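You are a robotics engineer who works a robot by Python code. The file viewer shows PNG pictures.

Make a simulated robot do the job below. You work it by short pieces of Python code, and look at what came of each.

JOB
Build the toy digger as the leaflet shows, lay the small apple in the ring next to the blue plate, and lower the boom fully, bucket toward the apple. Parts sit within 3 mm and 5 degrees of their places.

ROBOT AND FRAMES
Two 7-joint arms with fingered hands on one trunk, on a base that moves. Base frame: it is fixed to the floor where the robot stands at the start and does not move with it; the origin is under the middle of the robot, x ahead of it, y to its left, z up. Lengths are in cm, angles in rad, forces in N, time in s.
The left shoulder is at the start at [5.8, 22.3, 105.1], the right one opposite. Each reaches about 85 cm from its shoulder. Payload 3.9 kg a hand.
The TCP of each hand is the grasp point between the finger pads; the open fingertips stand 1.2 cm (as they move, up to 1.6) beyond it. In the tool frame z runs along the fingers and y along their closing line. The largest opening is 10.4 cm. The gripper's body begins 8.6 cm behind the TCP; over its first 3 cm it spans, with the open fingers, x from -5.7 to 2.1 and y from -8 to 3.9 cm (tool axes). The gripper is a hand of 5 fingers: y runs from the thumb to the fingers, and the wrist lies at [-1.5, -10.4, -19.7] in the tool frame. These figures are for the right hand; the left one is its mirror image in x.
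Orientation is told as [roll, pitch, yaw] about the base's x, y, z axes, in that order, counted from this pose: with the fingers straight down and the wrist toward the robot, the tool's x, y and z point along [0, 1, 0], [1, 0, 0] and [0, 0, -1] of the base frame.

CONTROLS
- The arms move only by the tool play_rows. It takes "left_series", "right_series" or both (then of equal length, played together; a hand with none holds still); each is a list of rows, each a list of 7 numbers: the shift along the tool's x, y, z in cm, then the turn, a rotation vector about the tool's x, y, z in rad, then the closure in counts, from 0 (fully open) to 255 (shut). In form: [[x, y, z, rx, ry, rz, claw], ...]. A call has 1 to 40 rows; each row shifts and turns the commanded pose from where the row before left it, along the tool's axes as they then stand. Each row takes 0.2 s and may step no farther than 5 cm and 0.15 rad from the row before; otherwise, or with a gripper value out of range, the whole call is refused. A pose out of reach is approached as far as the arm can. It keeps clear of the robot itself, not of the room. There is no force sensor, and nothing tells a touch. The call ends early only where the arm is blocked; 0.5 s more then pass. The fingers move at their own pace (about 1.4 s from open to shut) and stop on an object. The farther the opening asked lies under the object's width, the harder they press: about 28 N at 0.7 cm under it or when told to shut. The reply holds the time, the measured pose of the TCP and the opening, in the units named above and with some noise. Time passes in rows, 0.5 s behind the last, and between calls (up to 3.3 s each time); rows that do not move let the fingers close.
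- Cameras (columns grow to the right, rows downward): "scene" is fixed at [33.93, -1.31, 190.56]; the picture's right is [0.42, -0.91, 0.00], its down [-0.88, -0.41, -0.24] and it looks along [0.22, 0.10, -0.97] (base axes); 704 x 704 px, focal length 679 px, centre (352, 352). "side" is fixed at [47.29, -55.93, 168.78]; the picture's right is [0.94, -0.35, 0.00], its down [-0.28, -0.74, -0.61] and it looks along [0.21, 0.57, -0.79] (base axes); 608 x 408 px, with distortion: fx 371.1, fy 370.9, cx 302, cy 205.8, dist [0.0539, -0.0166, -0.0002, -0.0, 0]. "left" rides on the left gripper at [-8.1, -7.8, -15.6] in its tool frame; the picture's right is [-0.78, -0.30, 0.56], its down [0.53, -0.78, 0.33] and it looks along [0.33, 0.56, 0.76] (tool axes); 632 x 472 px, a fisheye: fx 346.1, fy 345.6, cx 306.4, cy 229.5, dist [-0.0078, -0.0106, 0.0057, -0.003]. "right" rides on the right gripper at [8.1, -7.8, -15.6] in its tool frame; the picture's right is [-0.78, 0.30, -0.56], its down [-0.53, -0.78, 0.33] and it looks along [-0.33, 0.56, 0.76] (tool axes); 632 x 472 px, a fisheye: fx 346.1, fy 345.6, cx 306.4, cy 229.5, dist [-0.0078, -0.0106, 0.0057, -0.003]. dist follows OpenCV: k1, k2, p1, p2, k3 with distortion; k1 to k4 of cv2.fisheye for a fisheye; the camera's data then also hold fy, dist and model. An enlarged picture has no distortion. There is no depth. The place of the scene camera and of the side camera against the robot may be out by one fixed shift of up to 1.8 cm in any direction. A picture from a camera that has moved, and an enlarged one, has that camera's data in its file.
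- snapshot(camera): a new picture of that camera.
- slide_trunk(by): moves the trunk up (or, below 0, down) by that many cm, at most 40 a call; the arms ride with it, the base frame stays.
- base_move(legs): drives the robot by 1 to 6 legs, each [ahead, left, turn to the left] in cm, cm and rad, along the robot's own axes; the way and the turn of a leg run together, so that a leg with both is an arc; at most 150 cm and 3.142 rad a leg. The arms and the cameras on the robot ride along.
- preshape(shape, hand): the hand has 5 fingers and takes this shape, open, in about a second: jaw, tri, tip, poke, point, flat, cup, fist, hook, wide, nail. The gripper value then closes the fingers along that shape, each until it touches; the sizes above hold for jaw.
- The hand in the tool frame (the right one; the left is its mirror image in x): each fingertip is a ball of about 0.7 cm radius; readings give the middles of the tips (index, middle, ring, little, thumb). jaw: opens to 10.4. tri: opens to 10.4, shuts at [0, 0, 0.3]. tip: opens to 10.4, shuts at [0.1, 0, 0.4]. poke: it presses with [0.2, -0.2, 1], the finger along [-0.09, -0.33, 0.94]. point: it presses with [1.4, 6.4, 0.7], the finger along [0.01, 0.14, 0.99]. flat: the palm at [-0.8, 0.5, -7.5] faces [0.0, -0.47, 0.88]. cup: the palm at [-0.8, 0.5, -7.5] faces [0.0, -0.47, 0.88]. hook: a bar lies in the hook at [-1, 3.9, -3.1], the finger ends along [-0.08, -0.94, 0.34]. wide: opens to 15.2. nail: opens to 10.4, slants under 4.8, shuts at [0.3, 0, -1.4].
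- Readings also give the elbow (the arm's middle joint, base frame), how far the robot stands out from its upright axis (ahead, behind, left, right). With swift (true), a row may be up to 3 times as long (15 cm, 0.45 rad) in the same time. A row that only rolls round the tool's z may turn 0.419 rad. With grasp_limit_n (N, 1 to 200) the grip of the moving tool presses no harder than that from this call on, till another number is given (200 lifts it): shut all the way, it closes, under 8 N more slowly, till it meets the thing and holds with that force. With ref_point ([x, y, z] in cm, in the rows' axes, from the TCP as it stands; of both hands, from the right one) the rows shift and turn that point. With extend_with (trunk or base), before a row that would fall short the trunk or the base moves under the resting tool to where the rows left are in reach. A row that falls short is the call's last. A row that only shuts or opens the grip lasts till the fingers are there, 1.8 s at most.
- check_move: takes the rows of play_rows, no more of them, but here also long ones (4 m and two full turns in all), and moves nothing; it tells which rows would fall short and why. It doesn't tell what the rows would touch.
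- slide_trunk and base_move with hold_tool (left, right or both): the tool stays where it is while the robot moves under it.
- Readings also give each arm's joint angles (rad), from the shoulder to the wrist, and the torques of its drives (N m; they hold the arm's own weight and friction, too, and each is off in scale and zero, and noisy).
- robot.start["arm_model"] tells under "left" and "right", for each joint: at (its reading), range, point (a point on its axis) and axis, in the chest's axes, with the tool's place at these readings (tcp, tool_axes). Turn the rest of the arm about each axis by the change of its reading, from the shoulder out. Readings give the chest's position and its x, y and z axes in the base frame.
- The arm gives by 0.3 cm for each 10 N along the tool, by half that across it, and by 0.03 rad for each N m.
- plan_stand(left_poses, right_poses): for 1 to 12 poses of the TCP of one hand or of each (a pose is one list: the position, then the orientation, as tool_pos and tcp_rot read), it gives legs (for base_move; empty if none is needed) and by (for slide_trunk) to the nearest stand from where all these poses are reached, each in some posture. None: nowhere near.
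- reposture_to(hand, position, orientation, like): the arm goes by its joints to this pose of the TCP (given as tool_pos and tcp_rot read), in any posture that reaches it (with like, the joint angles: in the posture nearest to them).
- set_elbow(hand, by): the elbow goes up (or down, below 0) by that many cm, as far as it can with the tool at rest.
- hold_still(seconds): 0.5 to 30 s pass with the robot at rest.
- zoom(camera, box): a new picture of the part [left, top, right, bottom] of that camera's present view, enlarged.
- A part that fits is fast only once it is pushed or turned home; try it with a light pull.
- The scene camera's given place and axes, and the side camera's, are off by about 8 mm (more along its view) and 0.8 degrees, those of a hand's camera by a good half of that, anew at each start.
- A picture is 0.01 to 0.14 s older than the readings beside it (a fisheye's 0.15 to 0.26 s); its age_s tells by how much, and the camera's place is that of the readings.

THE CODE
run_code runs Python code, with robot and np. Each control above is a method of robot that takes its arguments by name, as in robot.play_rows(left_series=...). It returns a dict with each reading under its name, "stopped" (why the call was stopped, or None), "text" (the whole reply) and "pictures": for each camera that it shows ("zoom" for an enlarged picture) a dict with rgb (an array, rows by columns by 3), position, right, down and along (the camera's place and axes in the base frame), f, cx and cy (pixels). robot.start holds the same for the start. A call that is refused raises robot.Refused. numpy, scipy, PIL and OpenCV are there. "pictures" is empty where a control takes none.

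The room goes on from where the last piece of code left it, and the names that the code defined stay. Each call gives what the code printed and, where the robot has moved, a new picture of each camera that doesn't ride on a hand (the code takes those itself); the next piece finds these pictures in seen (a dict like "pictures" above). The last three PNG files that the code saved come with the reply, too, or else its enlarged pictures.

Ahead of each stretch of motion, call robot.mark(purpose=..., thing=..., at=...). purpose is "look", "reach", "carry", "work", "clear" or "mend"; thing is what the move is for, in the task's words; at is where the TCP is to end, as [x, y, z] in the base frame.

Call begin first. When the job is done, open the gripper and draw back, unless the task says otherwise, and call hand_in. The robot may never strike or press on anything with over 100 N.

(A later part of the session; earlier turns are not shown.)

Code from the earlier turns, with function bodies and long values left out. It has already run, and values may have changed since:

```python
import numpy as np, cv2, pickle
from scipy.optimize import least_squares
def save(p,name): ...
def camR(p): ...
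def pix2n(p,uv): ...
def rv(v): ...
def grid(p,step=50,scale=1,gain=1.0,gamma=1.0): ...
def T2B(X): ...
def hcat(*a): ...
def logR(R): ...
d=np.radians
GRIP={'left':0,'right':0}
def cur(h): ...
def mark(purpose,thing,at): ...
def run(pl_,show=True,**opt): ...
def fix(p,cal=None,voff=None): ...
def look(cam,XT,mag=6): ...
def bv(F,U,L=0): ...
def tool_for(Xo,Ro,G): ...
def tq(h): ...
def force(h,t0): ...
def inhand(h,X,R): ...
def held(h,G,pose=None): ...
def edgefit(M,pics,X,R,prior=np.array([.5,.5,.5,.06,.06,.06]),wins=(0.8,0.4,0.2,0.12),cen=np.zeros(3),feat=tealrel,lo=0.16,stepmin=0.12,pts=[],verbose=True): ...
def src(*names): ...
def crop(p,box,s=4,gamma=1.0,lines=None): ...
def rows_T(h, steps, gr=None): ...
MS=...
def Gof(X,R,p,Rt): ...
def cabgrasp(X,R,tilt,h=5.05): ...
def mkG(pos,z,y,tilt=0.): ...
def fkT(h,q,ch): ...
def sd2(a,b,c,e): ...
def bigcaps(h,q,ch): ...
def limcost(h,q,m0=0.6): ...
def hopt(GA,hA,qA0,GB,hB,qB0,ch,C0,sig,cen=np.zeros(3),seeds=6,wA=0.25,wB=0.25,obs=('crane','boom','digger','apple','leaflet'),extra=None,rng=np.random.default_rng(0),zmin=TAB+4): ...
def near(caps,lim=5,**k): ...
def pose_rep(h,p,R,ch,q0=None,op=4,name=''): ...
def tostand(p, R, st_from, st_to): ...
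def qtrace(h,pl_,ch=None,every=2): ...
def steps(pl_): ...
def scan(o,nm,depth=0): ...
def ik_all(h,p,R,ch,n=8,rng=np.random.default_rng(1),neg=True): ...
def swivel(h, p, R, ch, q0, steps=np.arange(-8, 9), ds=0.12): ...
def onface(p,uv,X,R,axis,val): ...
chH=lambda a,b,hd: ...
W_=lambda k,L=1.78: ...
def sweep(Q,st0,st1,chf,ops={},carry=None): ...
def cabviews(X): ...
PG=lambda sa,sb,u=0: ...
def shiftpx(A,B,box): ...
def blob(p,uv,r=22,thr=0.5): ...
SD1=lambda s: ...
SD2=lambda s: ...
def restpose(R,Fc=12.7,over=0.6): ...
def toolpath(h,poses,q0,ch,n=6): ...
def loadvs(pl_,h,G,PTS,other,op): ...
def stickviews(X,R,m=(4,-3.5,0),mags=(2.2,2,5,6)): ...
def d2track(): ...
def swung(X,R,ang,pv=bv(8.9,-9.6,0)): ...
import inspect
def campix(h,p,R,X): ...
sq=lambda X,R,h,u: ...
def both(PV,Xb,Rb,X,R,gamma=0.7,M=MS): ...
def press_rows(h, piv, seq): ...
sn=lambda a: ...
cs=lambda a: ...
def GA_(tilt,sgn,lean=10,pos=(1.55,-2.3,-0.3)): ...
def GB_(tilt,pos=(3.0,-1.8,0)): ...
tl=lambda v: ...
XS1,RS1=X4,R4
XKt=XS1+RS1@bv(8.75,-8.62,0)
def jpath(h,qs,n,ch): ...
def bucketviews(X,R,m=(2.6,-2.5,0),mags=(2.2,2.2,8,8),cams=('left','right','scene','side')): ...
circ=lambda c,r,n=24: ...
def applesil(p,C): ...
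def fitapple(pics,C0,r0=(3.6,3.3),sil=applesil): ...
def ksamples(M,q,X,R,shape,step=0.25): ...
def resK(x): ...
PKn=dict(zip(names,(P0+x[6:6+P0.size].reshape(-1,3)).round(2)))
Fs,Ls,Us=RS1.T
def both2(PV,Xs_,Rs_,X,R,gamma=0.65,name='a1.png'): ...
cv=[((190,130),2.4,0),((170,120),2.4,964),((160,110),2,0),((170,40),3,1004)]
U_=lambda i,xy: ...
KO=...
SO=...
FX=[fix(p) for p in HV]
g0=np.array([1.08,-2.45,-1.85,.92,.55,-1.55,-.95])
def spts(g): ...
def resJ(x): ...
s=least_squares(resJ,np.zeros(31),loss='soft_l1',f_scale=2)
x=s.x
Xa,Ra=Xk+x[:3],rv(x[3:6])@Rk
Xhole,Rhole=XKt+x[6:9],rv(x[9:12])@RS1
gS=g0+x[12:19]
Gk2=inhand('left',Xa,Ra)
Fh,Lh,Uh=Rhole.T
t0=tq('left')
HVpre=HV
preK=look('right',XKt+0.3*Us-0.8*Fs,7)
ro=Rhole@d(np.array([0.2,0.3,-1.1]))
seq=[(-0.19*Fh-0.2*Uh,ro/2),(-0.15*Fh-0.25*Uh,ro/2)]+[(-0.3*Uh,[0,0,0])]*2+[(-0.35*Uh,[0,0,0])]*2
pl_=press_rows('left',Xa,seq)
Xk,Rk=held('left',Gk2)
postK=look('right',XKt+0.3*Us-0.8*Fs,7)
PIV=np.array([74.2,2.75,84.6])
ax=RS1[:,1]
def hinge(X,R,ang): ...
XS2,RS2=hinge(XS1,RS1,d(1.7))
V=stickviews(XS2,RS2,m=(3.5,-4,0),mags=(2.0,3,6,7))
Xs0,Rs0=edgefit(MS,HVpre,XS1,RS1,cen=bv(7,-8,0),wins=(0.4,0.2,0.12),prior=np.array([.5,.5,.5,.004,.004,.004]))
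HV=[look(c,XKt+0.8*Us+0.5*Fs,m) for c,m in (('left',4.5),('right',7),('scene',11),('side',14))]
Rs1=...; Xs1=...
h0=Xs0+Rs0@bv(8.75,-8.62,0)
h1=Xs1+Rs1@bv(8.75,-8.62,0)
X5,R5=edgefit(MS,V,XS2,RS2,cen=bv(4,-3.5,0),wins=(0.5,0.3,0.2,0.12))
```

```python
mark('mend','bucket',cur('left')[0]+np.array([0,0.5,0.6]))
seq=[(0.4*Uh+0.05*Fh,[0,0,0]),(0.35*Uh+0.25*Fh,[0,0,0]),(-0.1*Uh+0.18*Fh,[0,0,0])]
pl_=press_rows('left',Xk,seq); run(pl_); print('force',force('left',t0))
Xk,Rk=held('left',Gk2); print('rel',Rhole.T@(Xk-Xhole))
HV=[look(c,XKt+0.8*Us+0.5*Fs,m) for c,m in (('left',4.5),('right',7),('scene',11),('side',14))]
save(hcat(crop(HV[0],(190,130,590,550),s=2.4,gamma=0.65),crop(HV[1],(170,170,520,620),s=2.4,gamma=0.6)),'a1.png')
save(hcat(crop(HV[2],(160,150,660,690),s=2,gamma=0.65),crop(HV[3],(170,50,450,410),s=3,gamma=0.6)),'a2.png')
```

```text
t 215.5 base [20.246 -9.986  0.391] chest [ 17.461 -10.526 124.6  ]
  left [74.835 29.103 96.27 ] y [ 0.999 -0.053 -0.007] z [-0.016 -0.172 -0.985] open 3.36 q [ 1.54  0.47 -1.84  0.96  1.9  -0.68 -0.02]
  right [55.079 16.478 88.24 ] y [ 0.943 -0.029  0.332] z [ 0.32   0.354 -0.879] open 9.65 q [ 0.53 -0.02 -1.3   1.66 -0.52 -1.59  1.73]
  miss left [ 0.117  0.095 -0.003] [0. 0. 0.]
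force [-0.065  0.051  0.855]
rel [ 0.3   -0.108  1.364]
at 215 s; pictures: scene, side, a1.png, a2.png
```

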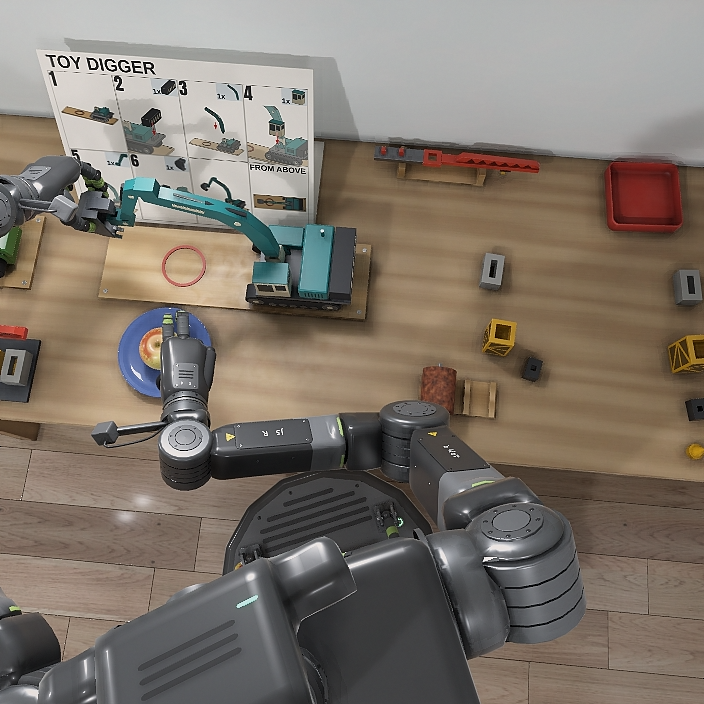

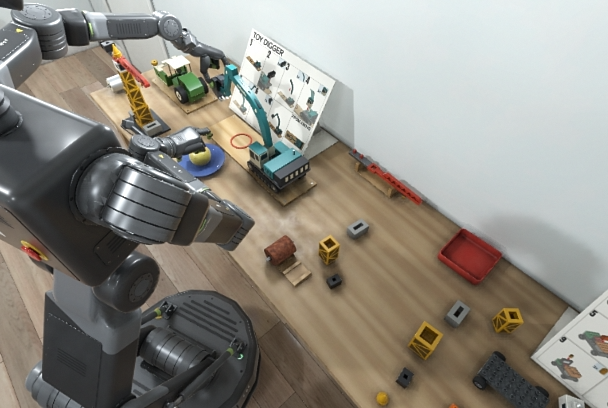

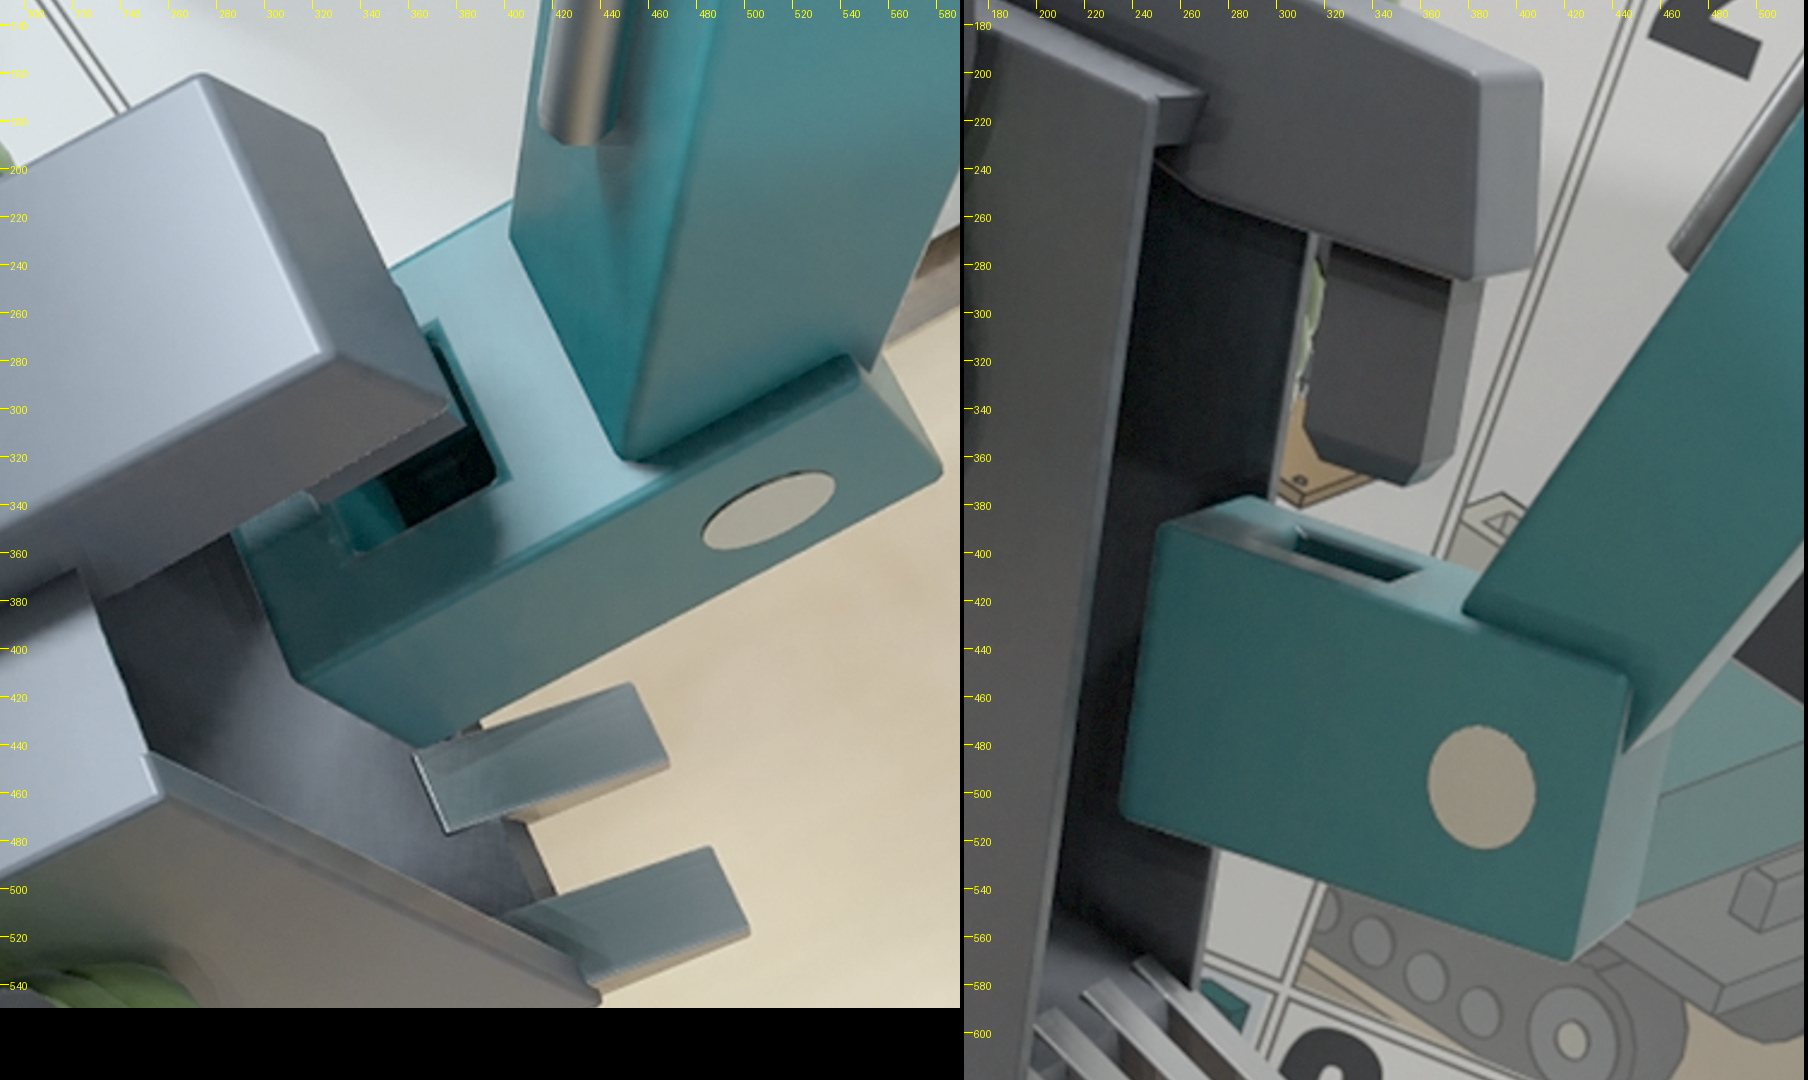

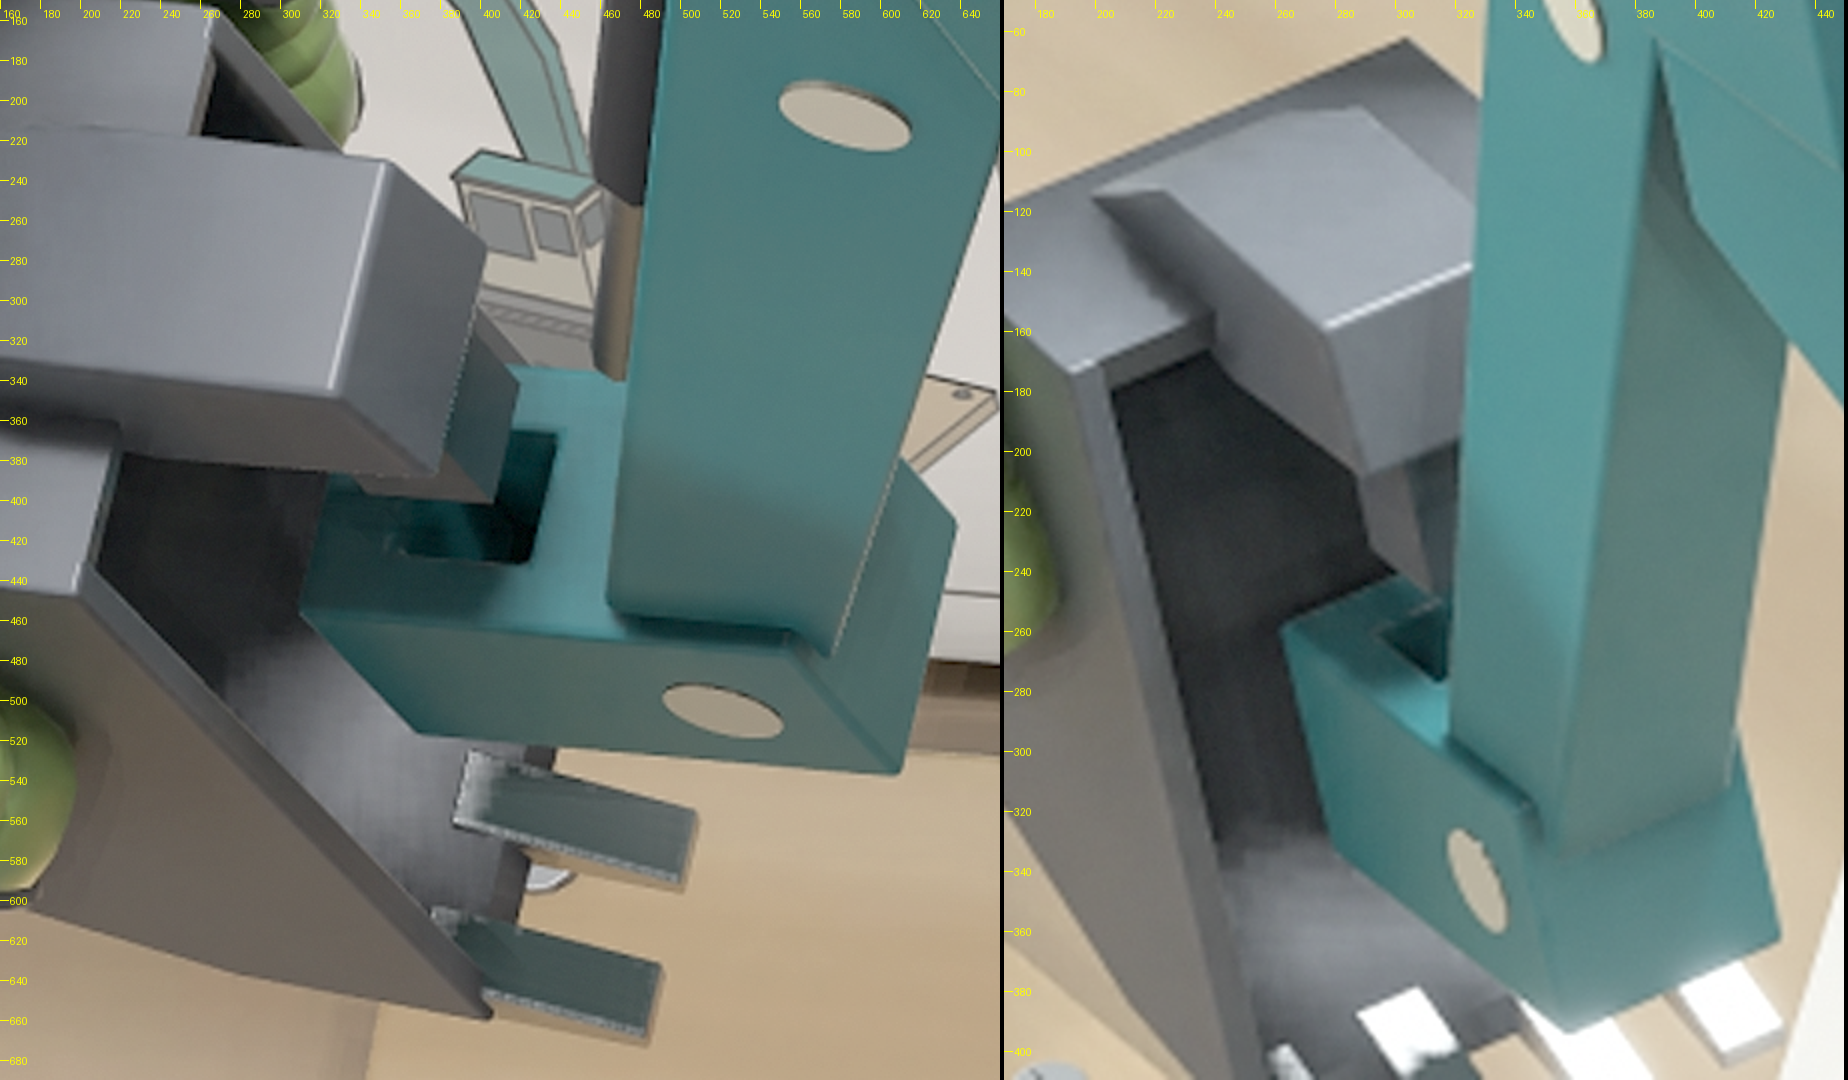

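```python
def jointfit(HV,cv,KO,SO,Xk,Rk,Xh,Rh,sa=1.5,sb=0.6):
    U_=lambda i,xy:np.array([cv[i][0][0]+(xy[0]-cv[i][2])/cv[i][1]-0.3,cv[i][0][1]+xy[1]/cv[i][1]-0.3])
    FX=[fix(p) for p in HV]; S=spts(gS)
    def res(x):
        Xa,Ra=Xk+x[:3],rv(x[3:6])@Rk; Xb,Rb=Xh+x[6:9],rv(x[9:12])@Rh; co=x[12:].reshape(-1,3); r=[]
        for O,X,R,P in ((KO,Xa,Ra,PKn),(SO,Xb,Rb,S)):
            for i,k,s,xy in O:
                q=FX[i]; f,u,l=P[k]; n=pix2n(q,U_(i,xy))[0]; dv=(T2B(X+co[i]+R@bv(f,u,l*s))-q['position'])@camR(q); r+=list((dv-n*(dv@n))/0.025)
        return np.r_[r,x[3:6]/d(sa),x[9:12]/d(sb),co.ravel()/0.12]
    s=least_squares(res,np.zeros(12+3*len(HV)),loss='soft_l1',f_scale=2); x=s.x
    Xa,Ra=Xk+x[:3],rv(x[3:6])@Rk; Xb,Rb=Xh+x[6:9],rv(x[9:12])@Rh
    print('bucket',x[:3],np.degrees(x[3:6]),'hole',x[6:9],np.degrees(x[9:12]))
    print('rel',Rb.T@(Xa-Xb),np.degrees(logR(Rb.T@Ra)),'peg tip',Rb.T@(Xa+Ra@bv(0,-1.4,0)-Xb),'max resid',np.linalg.norm(s.fun[:3*(len(KO)+len(SO))].reshape(-1,3),axis=1).max().round(1))
    return Xa,Ra,Xb,Rb
cv=[((190,130),2.4,0),((170,170),2.4,964),((160,150),2,0),((170,50),3,1004)]
KO=[(0,'brt',-1,(202,71)),(0,'brt',1,(331,356)),(0,'brb',-1,(324,133)),(0,'brb',1,(451,403)),(0,'s0',1,(163,797)),(0,'s6',1,(603,1001)),(0,'pgr',1,(466,425)),(0,'pgf',1,(318,503)),
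(1,'brt',1,(1479,76)),(1,'brt',-1,(1543,68)),(1,'brb',1,(1471,282)),(1,'brb',-1,(1535,266)),(1,'s0',1,(1150,97)),(1,'pgf',1,(1302,426)),(1,'pgr',1,(1420,462)),(1,'pgr',-1,(1454,452)),
(2,'brt',-1,(389,159)),(2,'brt',1,(337,396)),(2,'brb',-1,(488,245)),(2,'brb',1,(436,477)),(2,'s0',-1,(213,12)),(2,'s0',1,(80,597)),(2,'s6',1,(494,1020)),(2,'pgr',-1,(521,382)),(2,'pgr',1,(494,503)),(2,'pgf',1,(368,493)),
(3,'brt',1,(1324,329)),(3,'brb',1,(1364,476)),(3,'s0',1,(1072,374)),(3,'bfr',1,(1090,196)),(3,'bcr',1,(1168,191)),(3,'pgf',1,(1369,546)),(3,'s1',-1,(1406,37))]
SO=[(0,'hr',-1,(439,319)),(0,'hr',1,(511,483)),(0,'hf',1,(353,558)),(0,'tf',1,(294,680)),(0,'br',1,(944,474)),(0,'dot',1,(768,510)),
(1,'tf',1,(1158,528)),(1,'tf',-1,(1250,493)),(1,'bf',1,(1118,815)),(1,'br',1,(1572,963)),(1,'tr',1,(1630,675)),(1,'hf',-1,(1302,526)),(1,'hr',1,(1389,584)),(1,'hr',-1,(1437,565)),(1,'dot',1,(1482,787)),
(2,'hr',-1,(566,429)),(2,'hr',1,(531,567)),(2,'hf',1,(391,556)),(2,'tf',1,(298,610)),(2,'bf',1,(417,736)),(2,'br',1,(901,775)),(2,'br',-1,(959,523)),(2,'tr',1,(788,647)),(2,'dot',1,(723,711)),
(3,'tf',1,(1280,628)),(3,'bf',1,(1331,845)),(3,'br',1,(1566,1036)),(3,'br',-1,(1782,939)),(3,'tr',1,(1522,808)),(3,'dot',1,(1477,881)),(3,'hf',1,(1375,635))]
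Xhole0,Rhole0=Xhole.copy(),Rhole.copy()
Xa,Ra,Xhole,Rhole=jointfit(HV,cv,KO,SO,Xk,Rk,*hinge(Xhole0,Rhole0,d(1.1)),sa=3)
print(Xhole-Xhole0)
```

```text
bucket [-0.051  0.08   0.018] [-0.839  0.173  0.069] hole [ 0.048  0.173 -0.211] [-0.146  0.002  0.171]
rel [-0.1   -0.009  2.014] [-0.338 -0.236  0.296] peg tip [-0.094 -0.018  0.614] max resid 2.2
[ 0.058  0.395 -0.652]
at 215 s; pictures: none, as the robot has not moved
```

```python
Gk2=inhand('left',Xa,Ra); Fh,Lh,Uh=Rhole.T; t0=tq('left')
preK=look('right',XKt+0.3*Us-0.8*Fs,7)
mark('carry','bucket',tool_for(Xhole,Rhole,Gk2)[0])
seq=[(0.15*Fh-0.02*Lh-0.15*Uh,[0,0,0]),(0.02*Fh-0.25*Uh,[0,0,0])]+[(-0.28*Uh,[0,0,0])]*3
pl_=press_rows('left',Xa,seq); run(pl_); print('force',force('left',t0))
Xk,Rk=held('left',Gk2); print('rel',Rhole.T@(Xk-Xhole))
postK=look('right',XKt+0.3*Us-0.8*Fs,7); print('stick shift px',shiftpx(preK,postK,(290,430,400,520)))
save(hcat(grid(postK,gamma=0.6),grid(look('left',XKt+0.3*Us,4.5),gamma=0.65),grid(look('scene',XKt+0.3*Us,11),gamma=0.65)),'a1.png')
```

```text
t 216.8 base [20.246 -9.986  0.391] chest [ 17.454 -10.544 124.6  ]
  left [74.639 29.176 94.97 ] y [ 0.999 -0.053 -0.007] z [-0.016 -0.172 -0.985] open 3.38 q [ 1.52  0.47 -1.84  0.95  1.9  -0.66 -0.03]
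  right [55.084 16.465 88.23 ] y [ 0.943 -0.029  0.332] z [ 0.32   0.354 -0.879] open 9.65 q [ 0.53 -0.02 -1.3   1.66 -0.52 -1.59  1.73]
  miss left [-0.213 -0.001 -0.051] [0. 0. 0.]
force [ 0.123 -0.754  0.671]
rel [0.065 0.183 0.722]
stick shift px [-4.37  3.43  1.  ]
at 217 s; pictures: scene, side, a1.png
```

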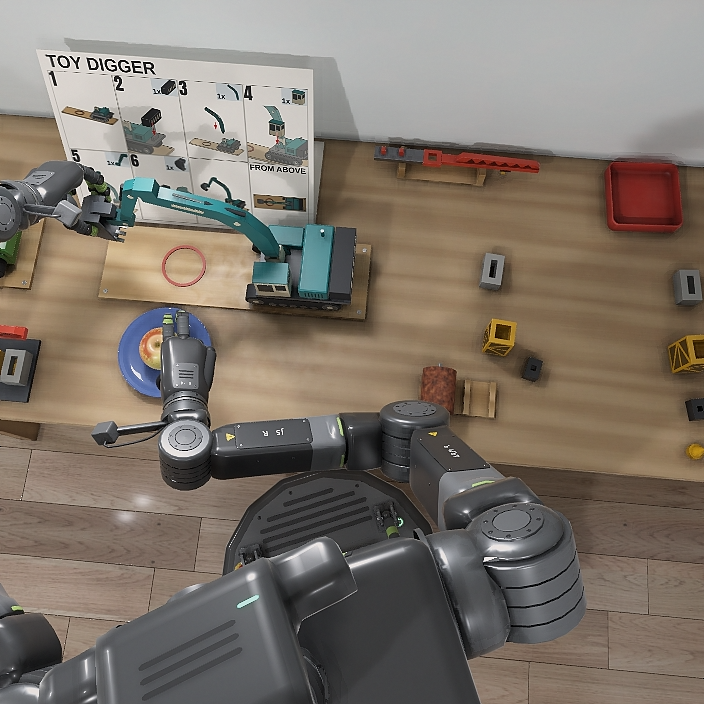

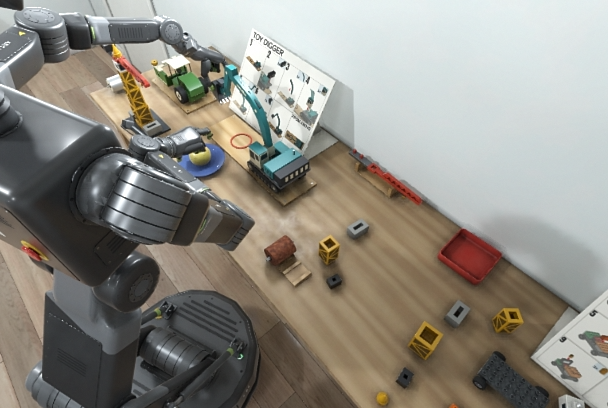

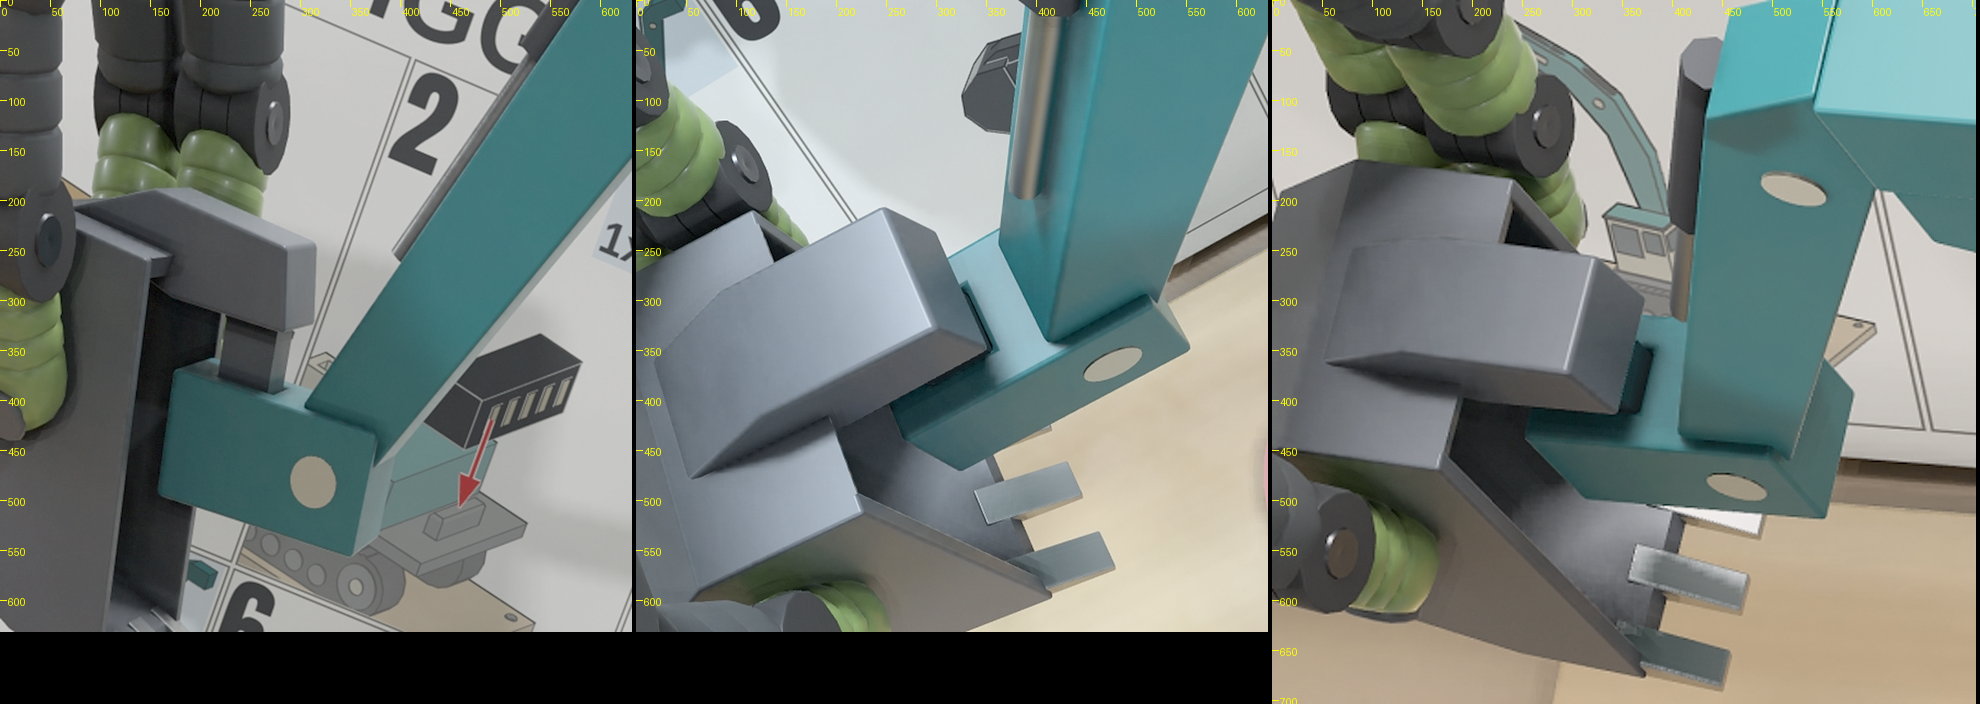

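```python
HV1=HV; HV=[look(c,XKt+0.8*Us+0.5*Fs,m) for c,m in (('left',4.5),('right',7),('scene',11),('side',14))]
save(hcat(crop(HV[0],(190,130,590,550),s=2.4,gamma=0.65),crop(HV[1],(170,170,520,620),s=2.4,gamma=0.6)),'a1.png')
save(hcat(crop(HV[2],(160,150,660,690),s=2,gamma=0.65),crop(HV[3],(170,50,450,410),s=3,gamma=0.6)),'a2.png')
save(hcat(grid(HV1[1],gamma=0.6),grid(HV[1],gamma=0.6)),'a3.png')
```

```text
at 217 s; pictures: a1.png, a2.png, a3.png
```

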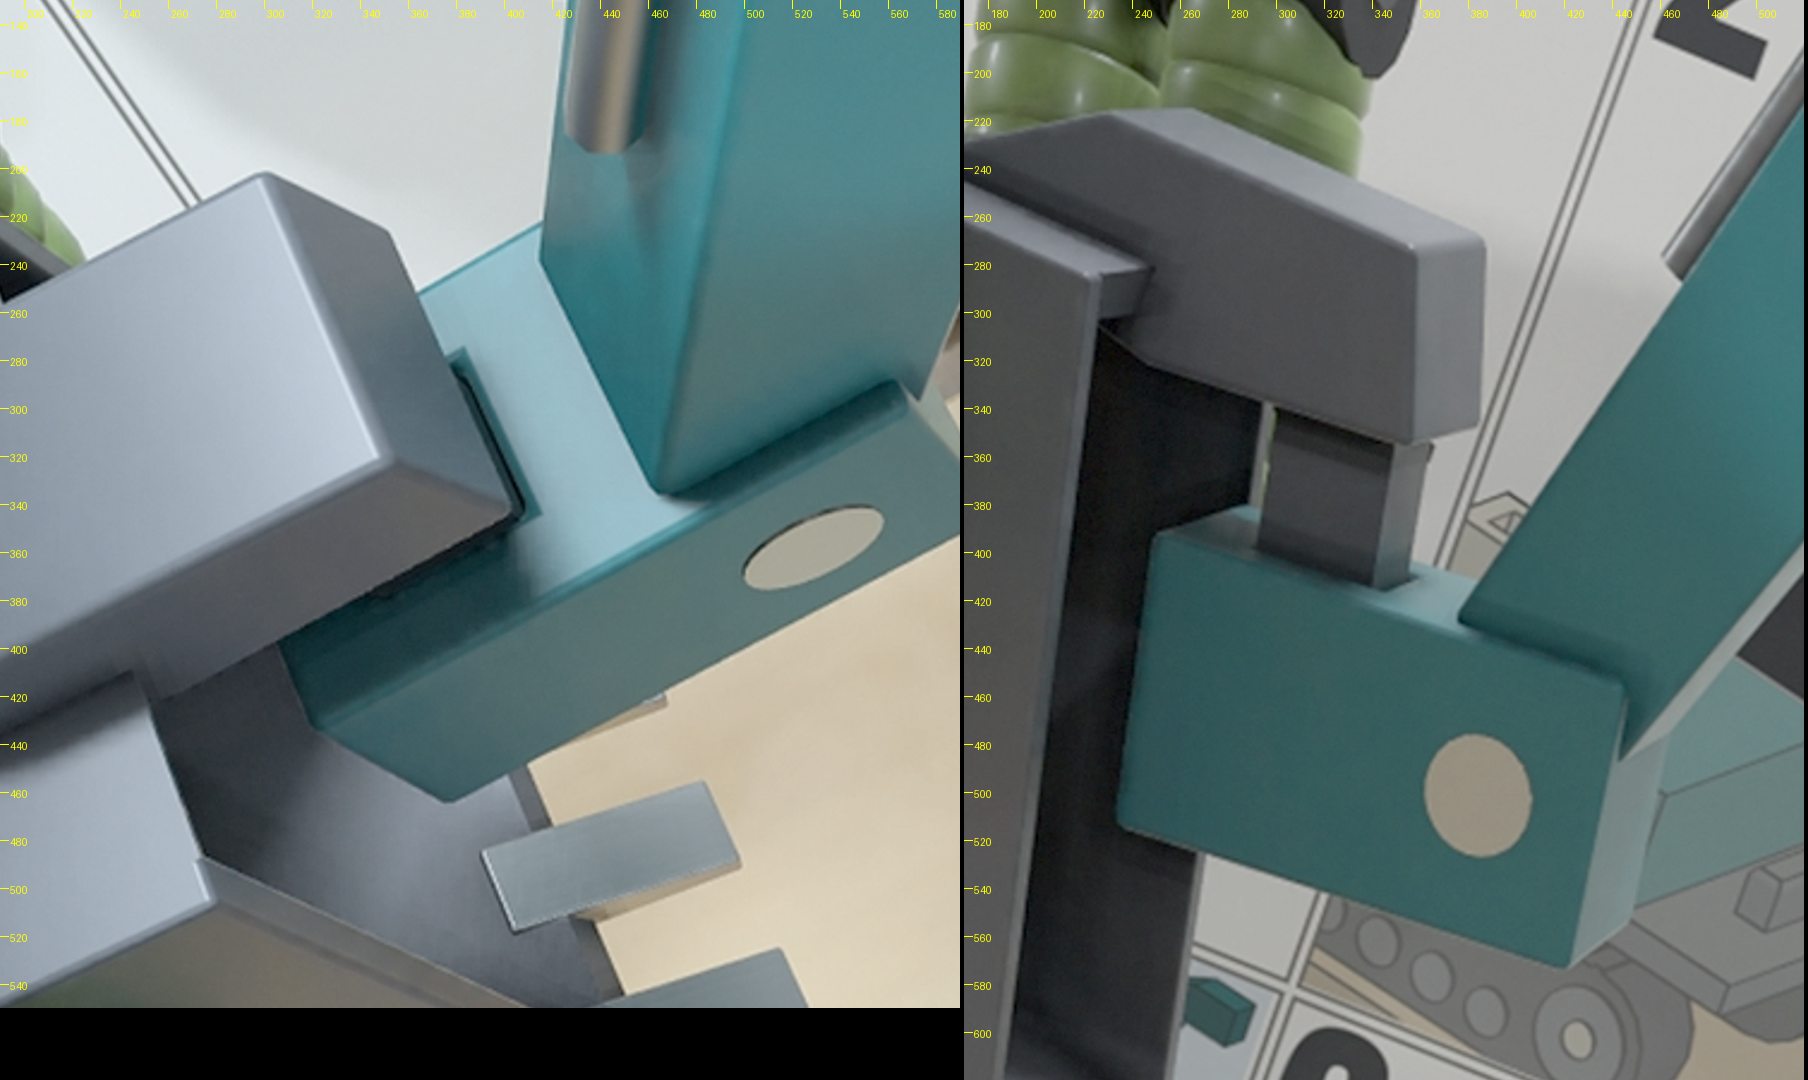

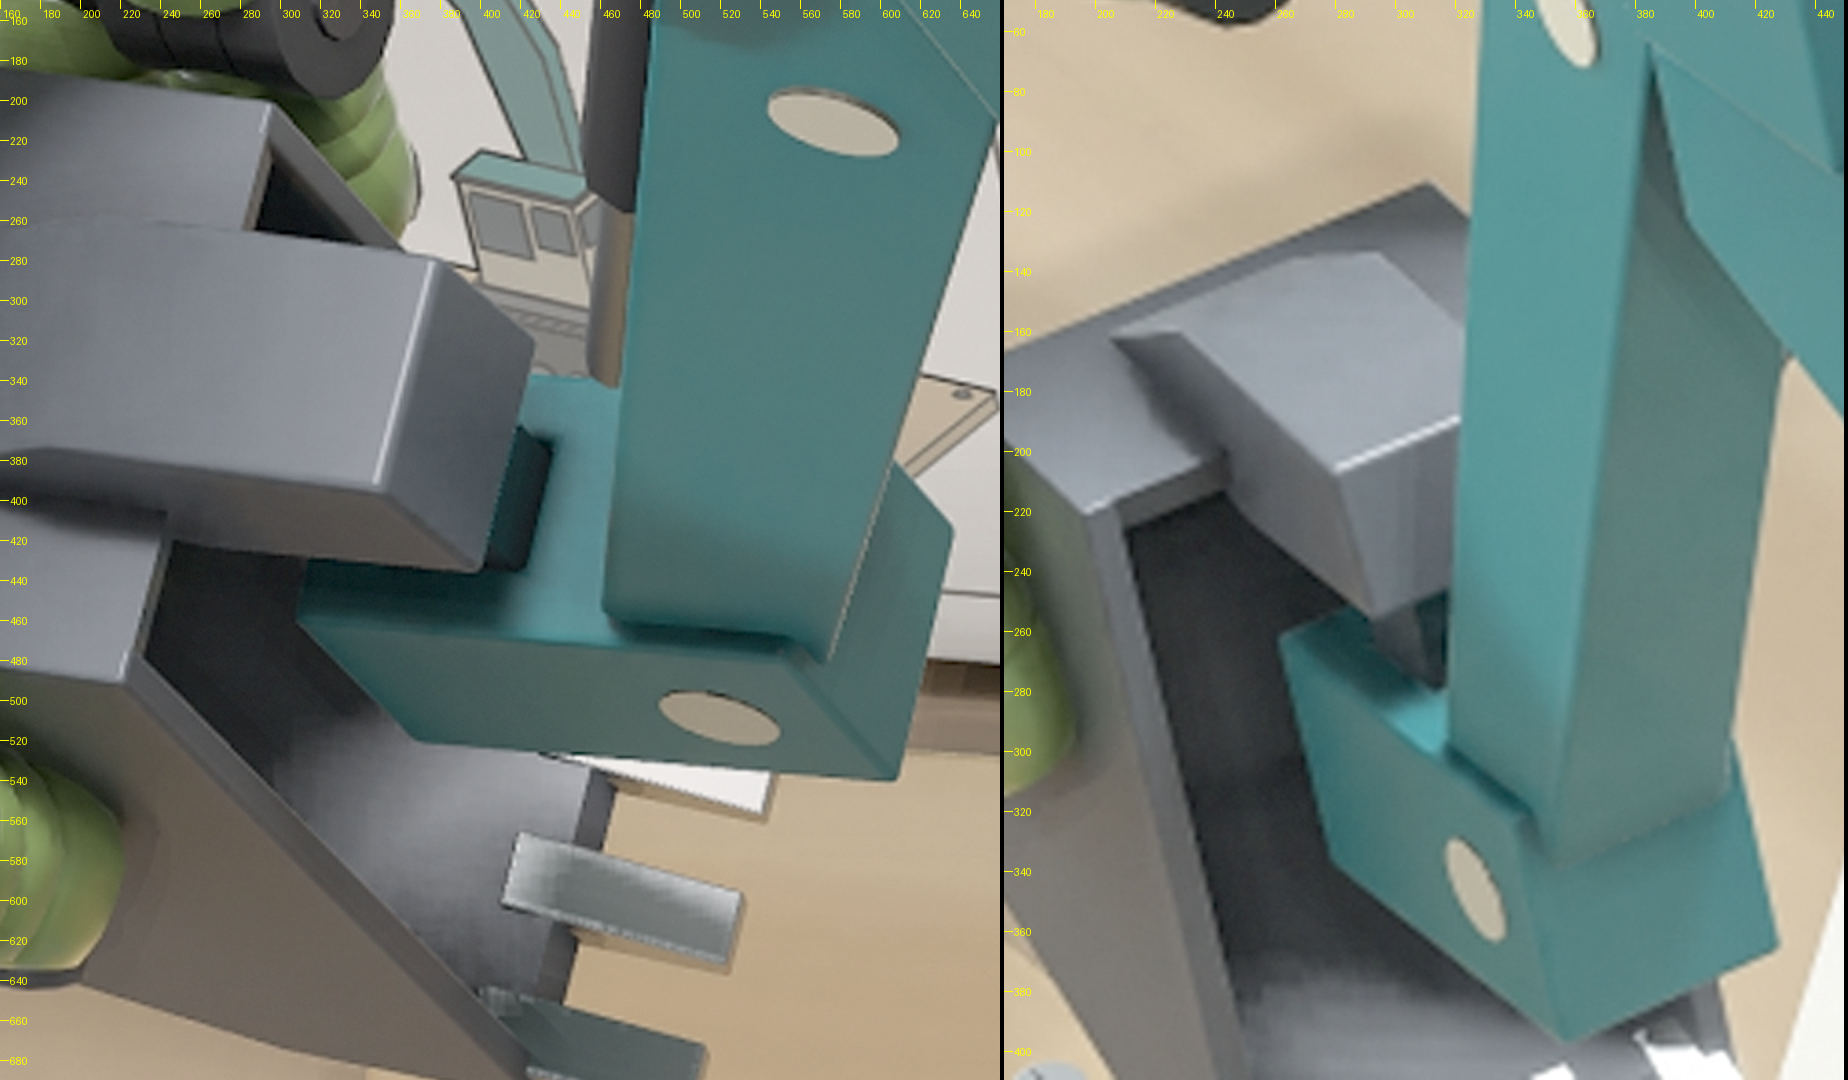

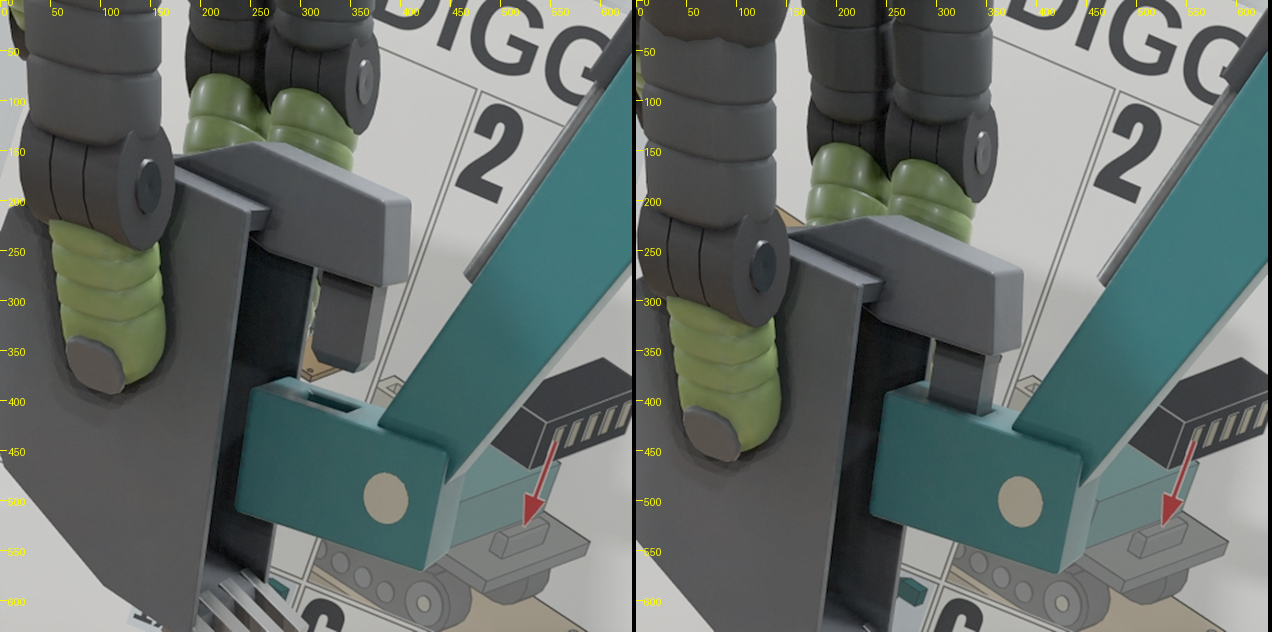

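```python
mark('work','bucket',cur('left')[0]-1.0*Uh)
seq=[(-0.08*Lh-0.2*Uh,[0,0,0])]+[(-0.28*Uh,[0,0,0])]*3+[(-0.24*Uh+0.03*Fh,[0,0,0])]
pl_=press_rows('left',Xk,seq); run(pl_); print('force',force('left',t0))
Xk,Rk=held('left',Gk2); print('rel',Rhole.T@(Xk-Xhole))
postK=look('right',XKt+0.3*Us-0.8*Fs,7); print('stick shift px',shiftpx(preK,postK,(290,430,400,520)))
save(hcat(grid(postK,gamma=0.6),grid(look('left',XKt+0.3*Us,4.5),gamma=0.65),grid(look('scene',XKt+0.3*Us,11),gamma=0.65)),'a1.png')
```

```text
t 218.4 base [20.246 -9.986  0.393] chest [ 17.368 -10.63  124.83 ]
  left [74.653 29.214 93.81 ] y [ 0.999 -0.053 -0.007] z [-0.016 -0.172 -0.985] open 3.38 q [ 1.49  0.45 -1.86  0.92  1.92 -0.64 -0.06]
  right [55.105 16.521 88.32 ] y [ 0.943 -0.029  0.332] z [ 0.32   0.355 -0.879] open 9.65 q [ 0.53 -0.02 -1.3   1.66 -0.52 -1.58  1.73]
  miss left [-0.056  0.108  0.119] [0. 0. 0.]
force [0.018 0.676 1.086]
rel [ 0.191  0.164 -0.432]
stick shift px [-16.32  22.82   0.98]
at 218 s; pictures: scene, side, a1.png
```

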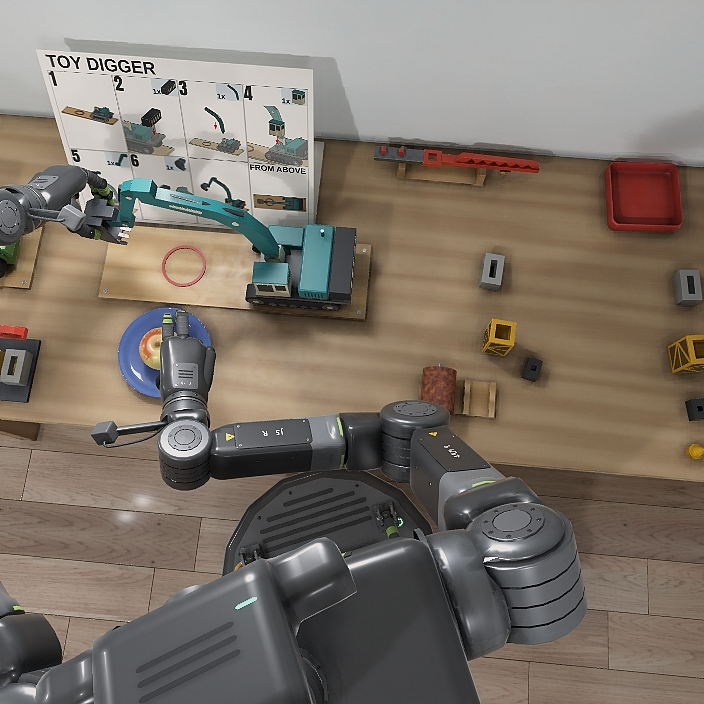

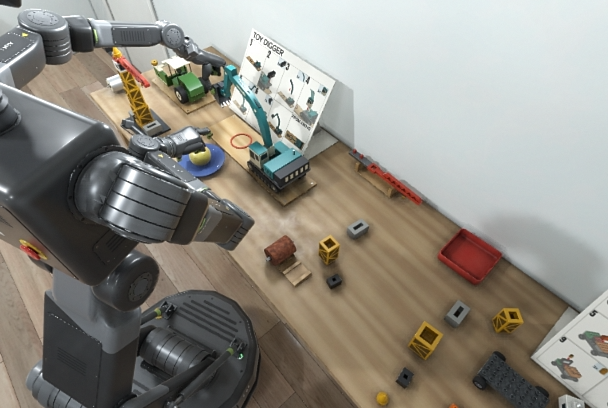

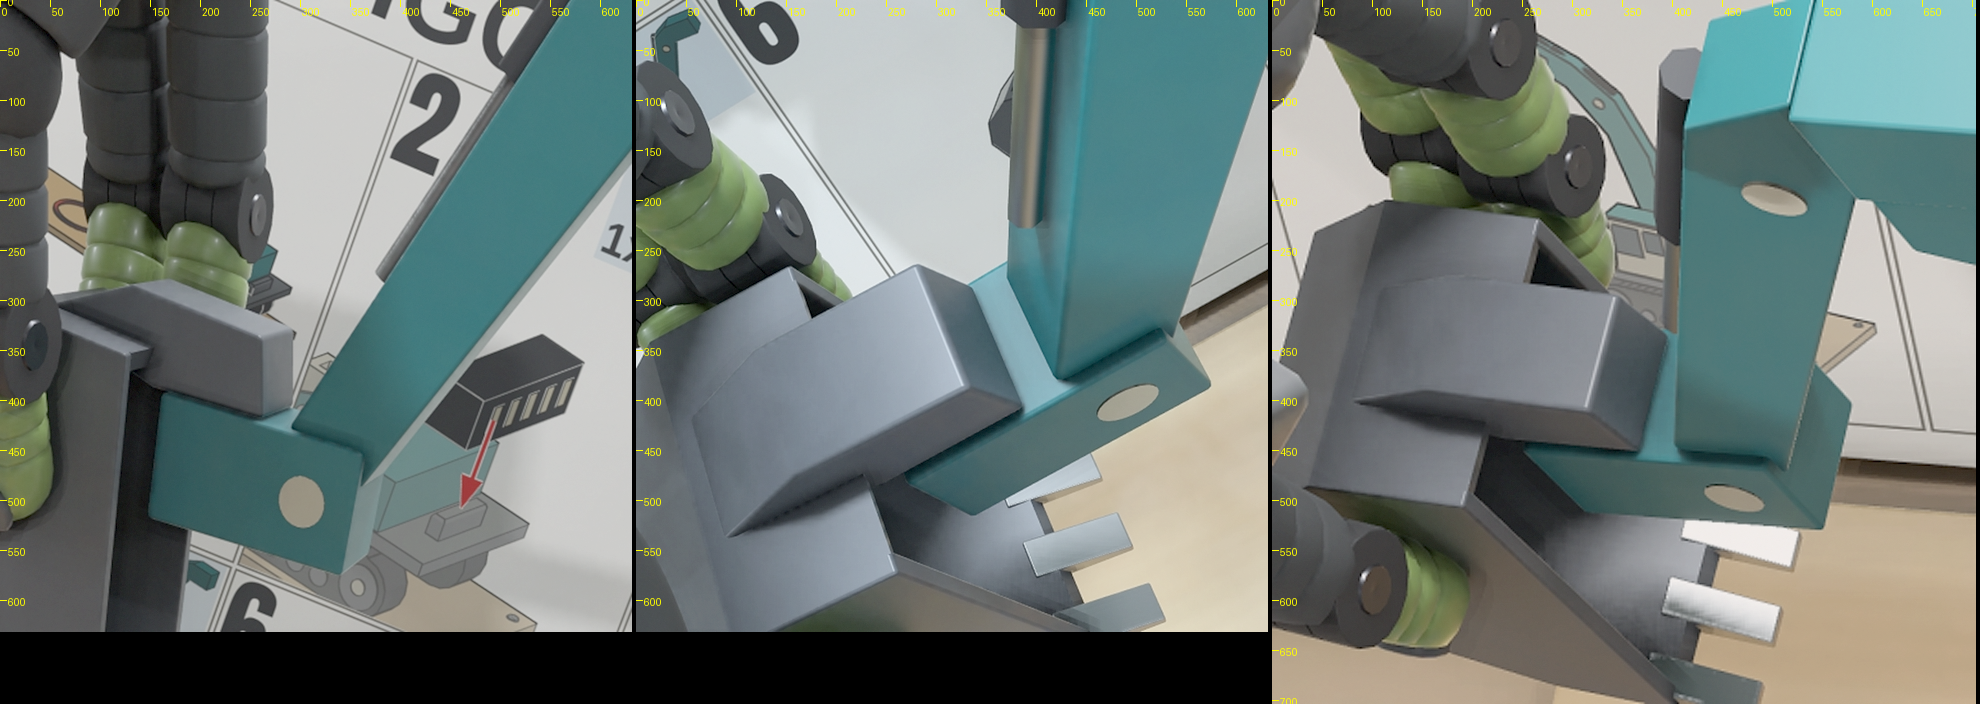

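```python
seatK=postK
def arc_rows(h,angs,start=None,gr=None):
    p,R=start or cur(h); st=(p,R,GRIP[h]); return {h:(st,[(*hinge(p,R,a),GRIP[h] if gr is None else gr) for a in angs])}
pl_=arc_rows('left',d(np.array([-0.5,-1.1,-1.7,-2.2]))); run(pl_); print('force',force('left',t0))
postK=look('right',XKt+0.3*Us-0.8*Fs,7); print('stick shift px',shiftpx(seatK,postK,(260,460,380,550)),'bucket',shiftpx(seatK,postK,(200,290,300,385)))
save(hcat(grid(postK,gamma=0.6),grid(look('left',XKt+0.3*Us,4.5),gamma=0.65),grid(look('scene',XKt+0.3*Us,11),gamma=0.65)),'a1.png')
```

```text
t 219.5 base [20.246 -9.986  0.391] chest [ 17.414 -10.594 124.83 ]
  left [74.672 28.865 94.67 ] y [ 0.999 -0.053 -0.011] z [-0.018 -0.135 -0.991] open 3.38 q [ 1.54  0.46 -1.9   0.97  1.87 -0.62  0.02]
  right [55.202 16.293 88.28 ] y [ 0.943 -0.029  0.332] z [ 0.32   0.354 -0.879] open 9.65 q [ 0.53 -0.01 -1.3   1.66 -0.52 -1.58  1.74]
  miss left [ 0.038  0.024 -0.149] [-0.001  0.003 -0.001]
force [ 1.942  1.775 -1.382]
stick shift px [ 19.49 -25.2    0.99] bucket [15.05 21.98  0.56]
at 220 s; pictures: scene, side, a1.png
```

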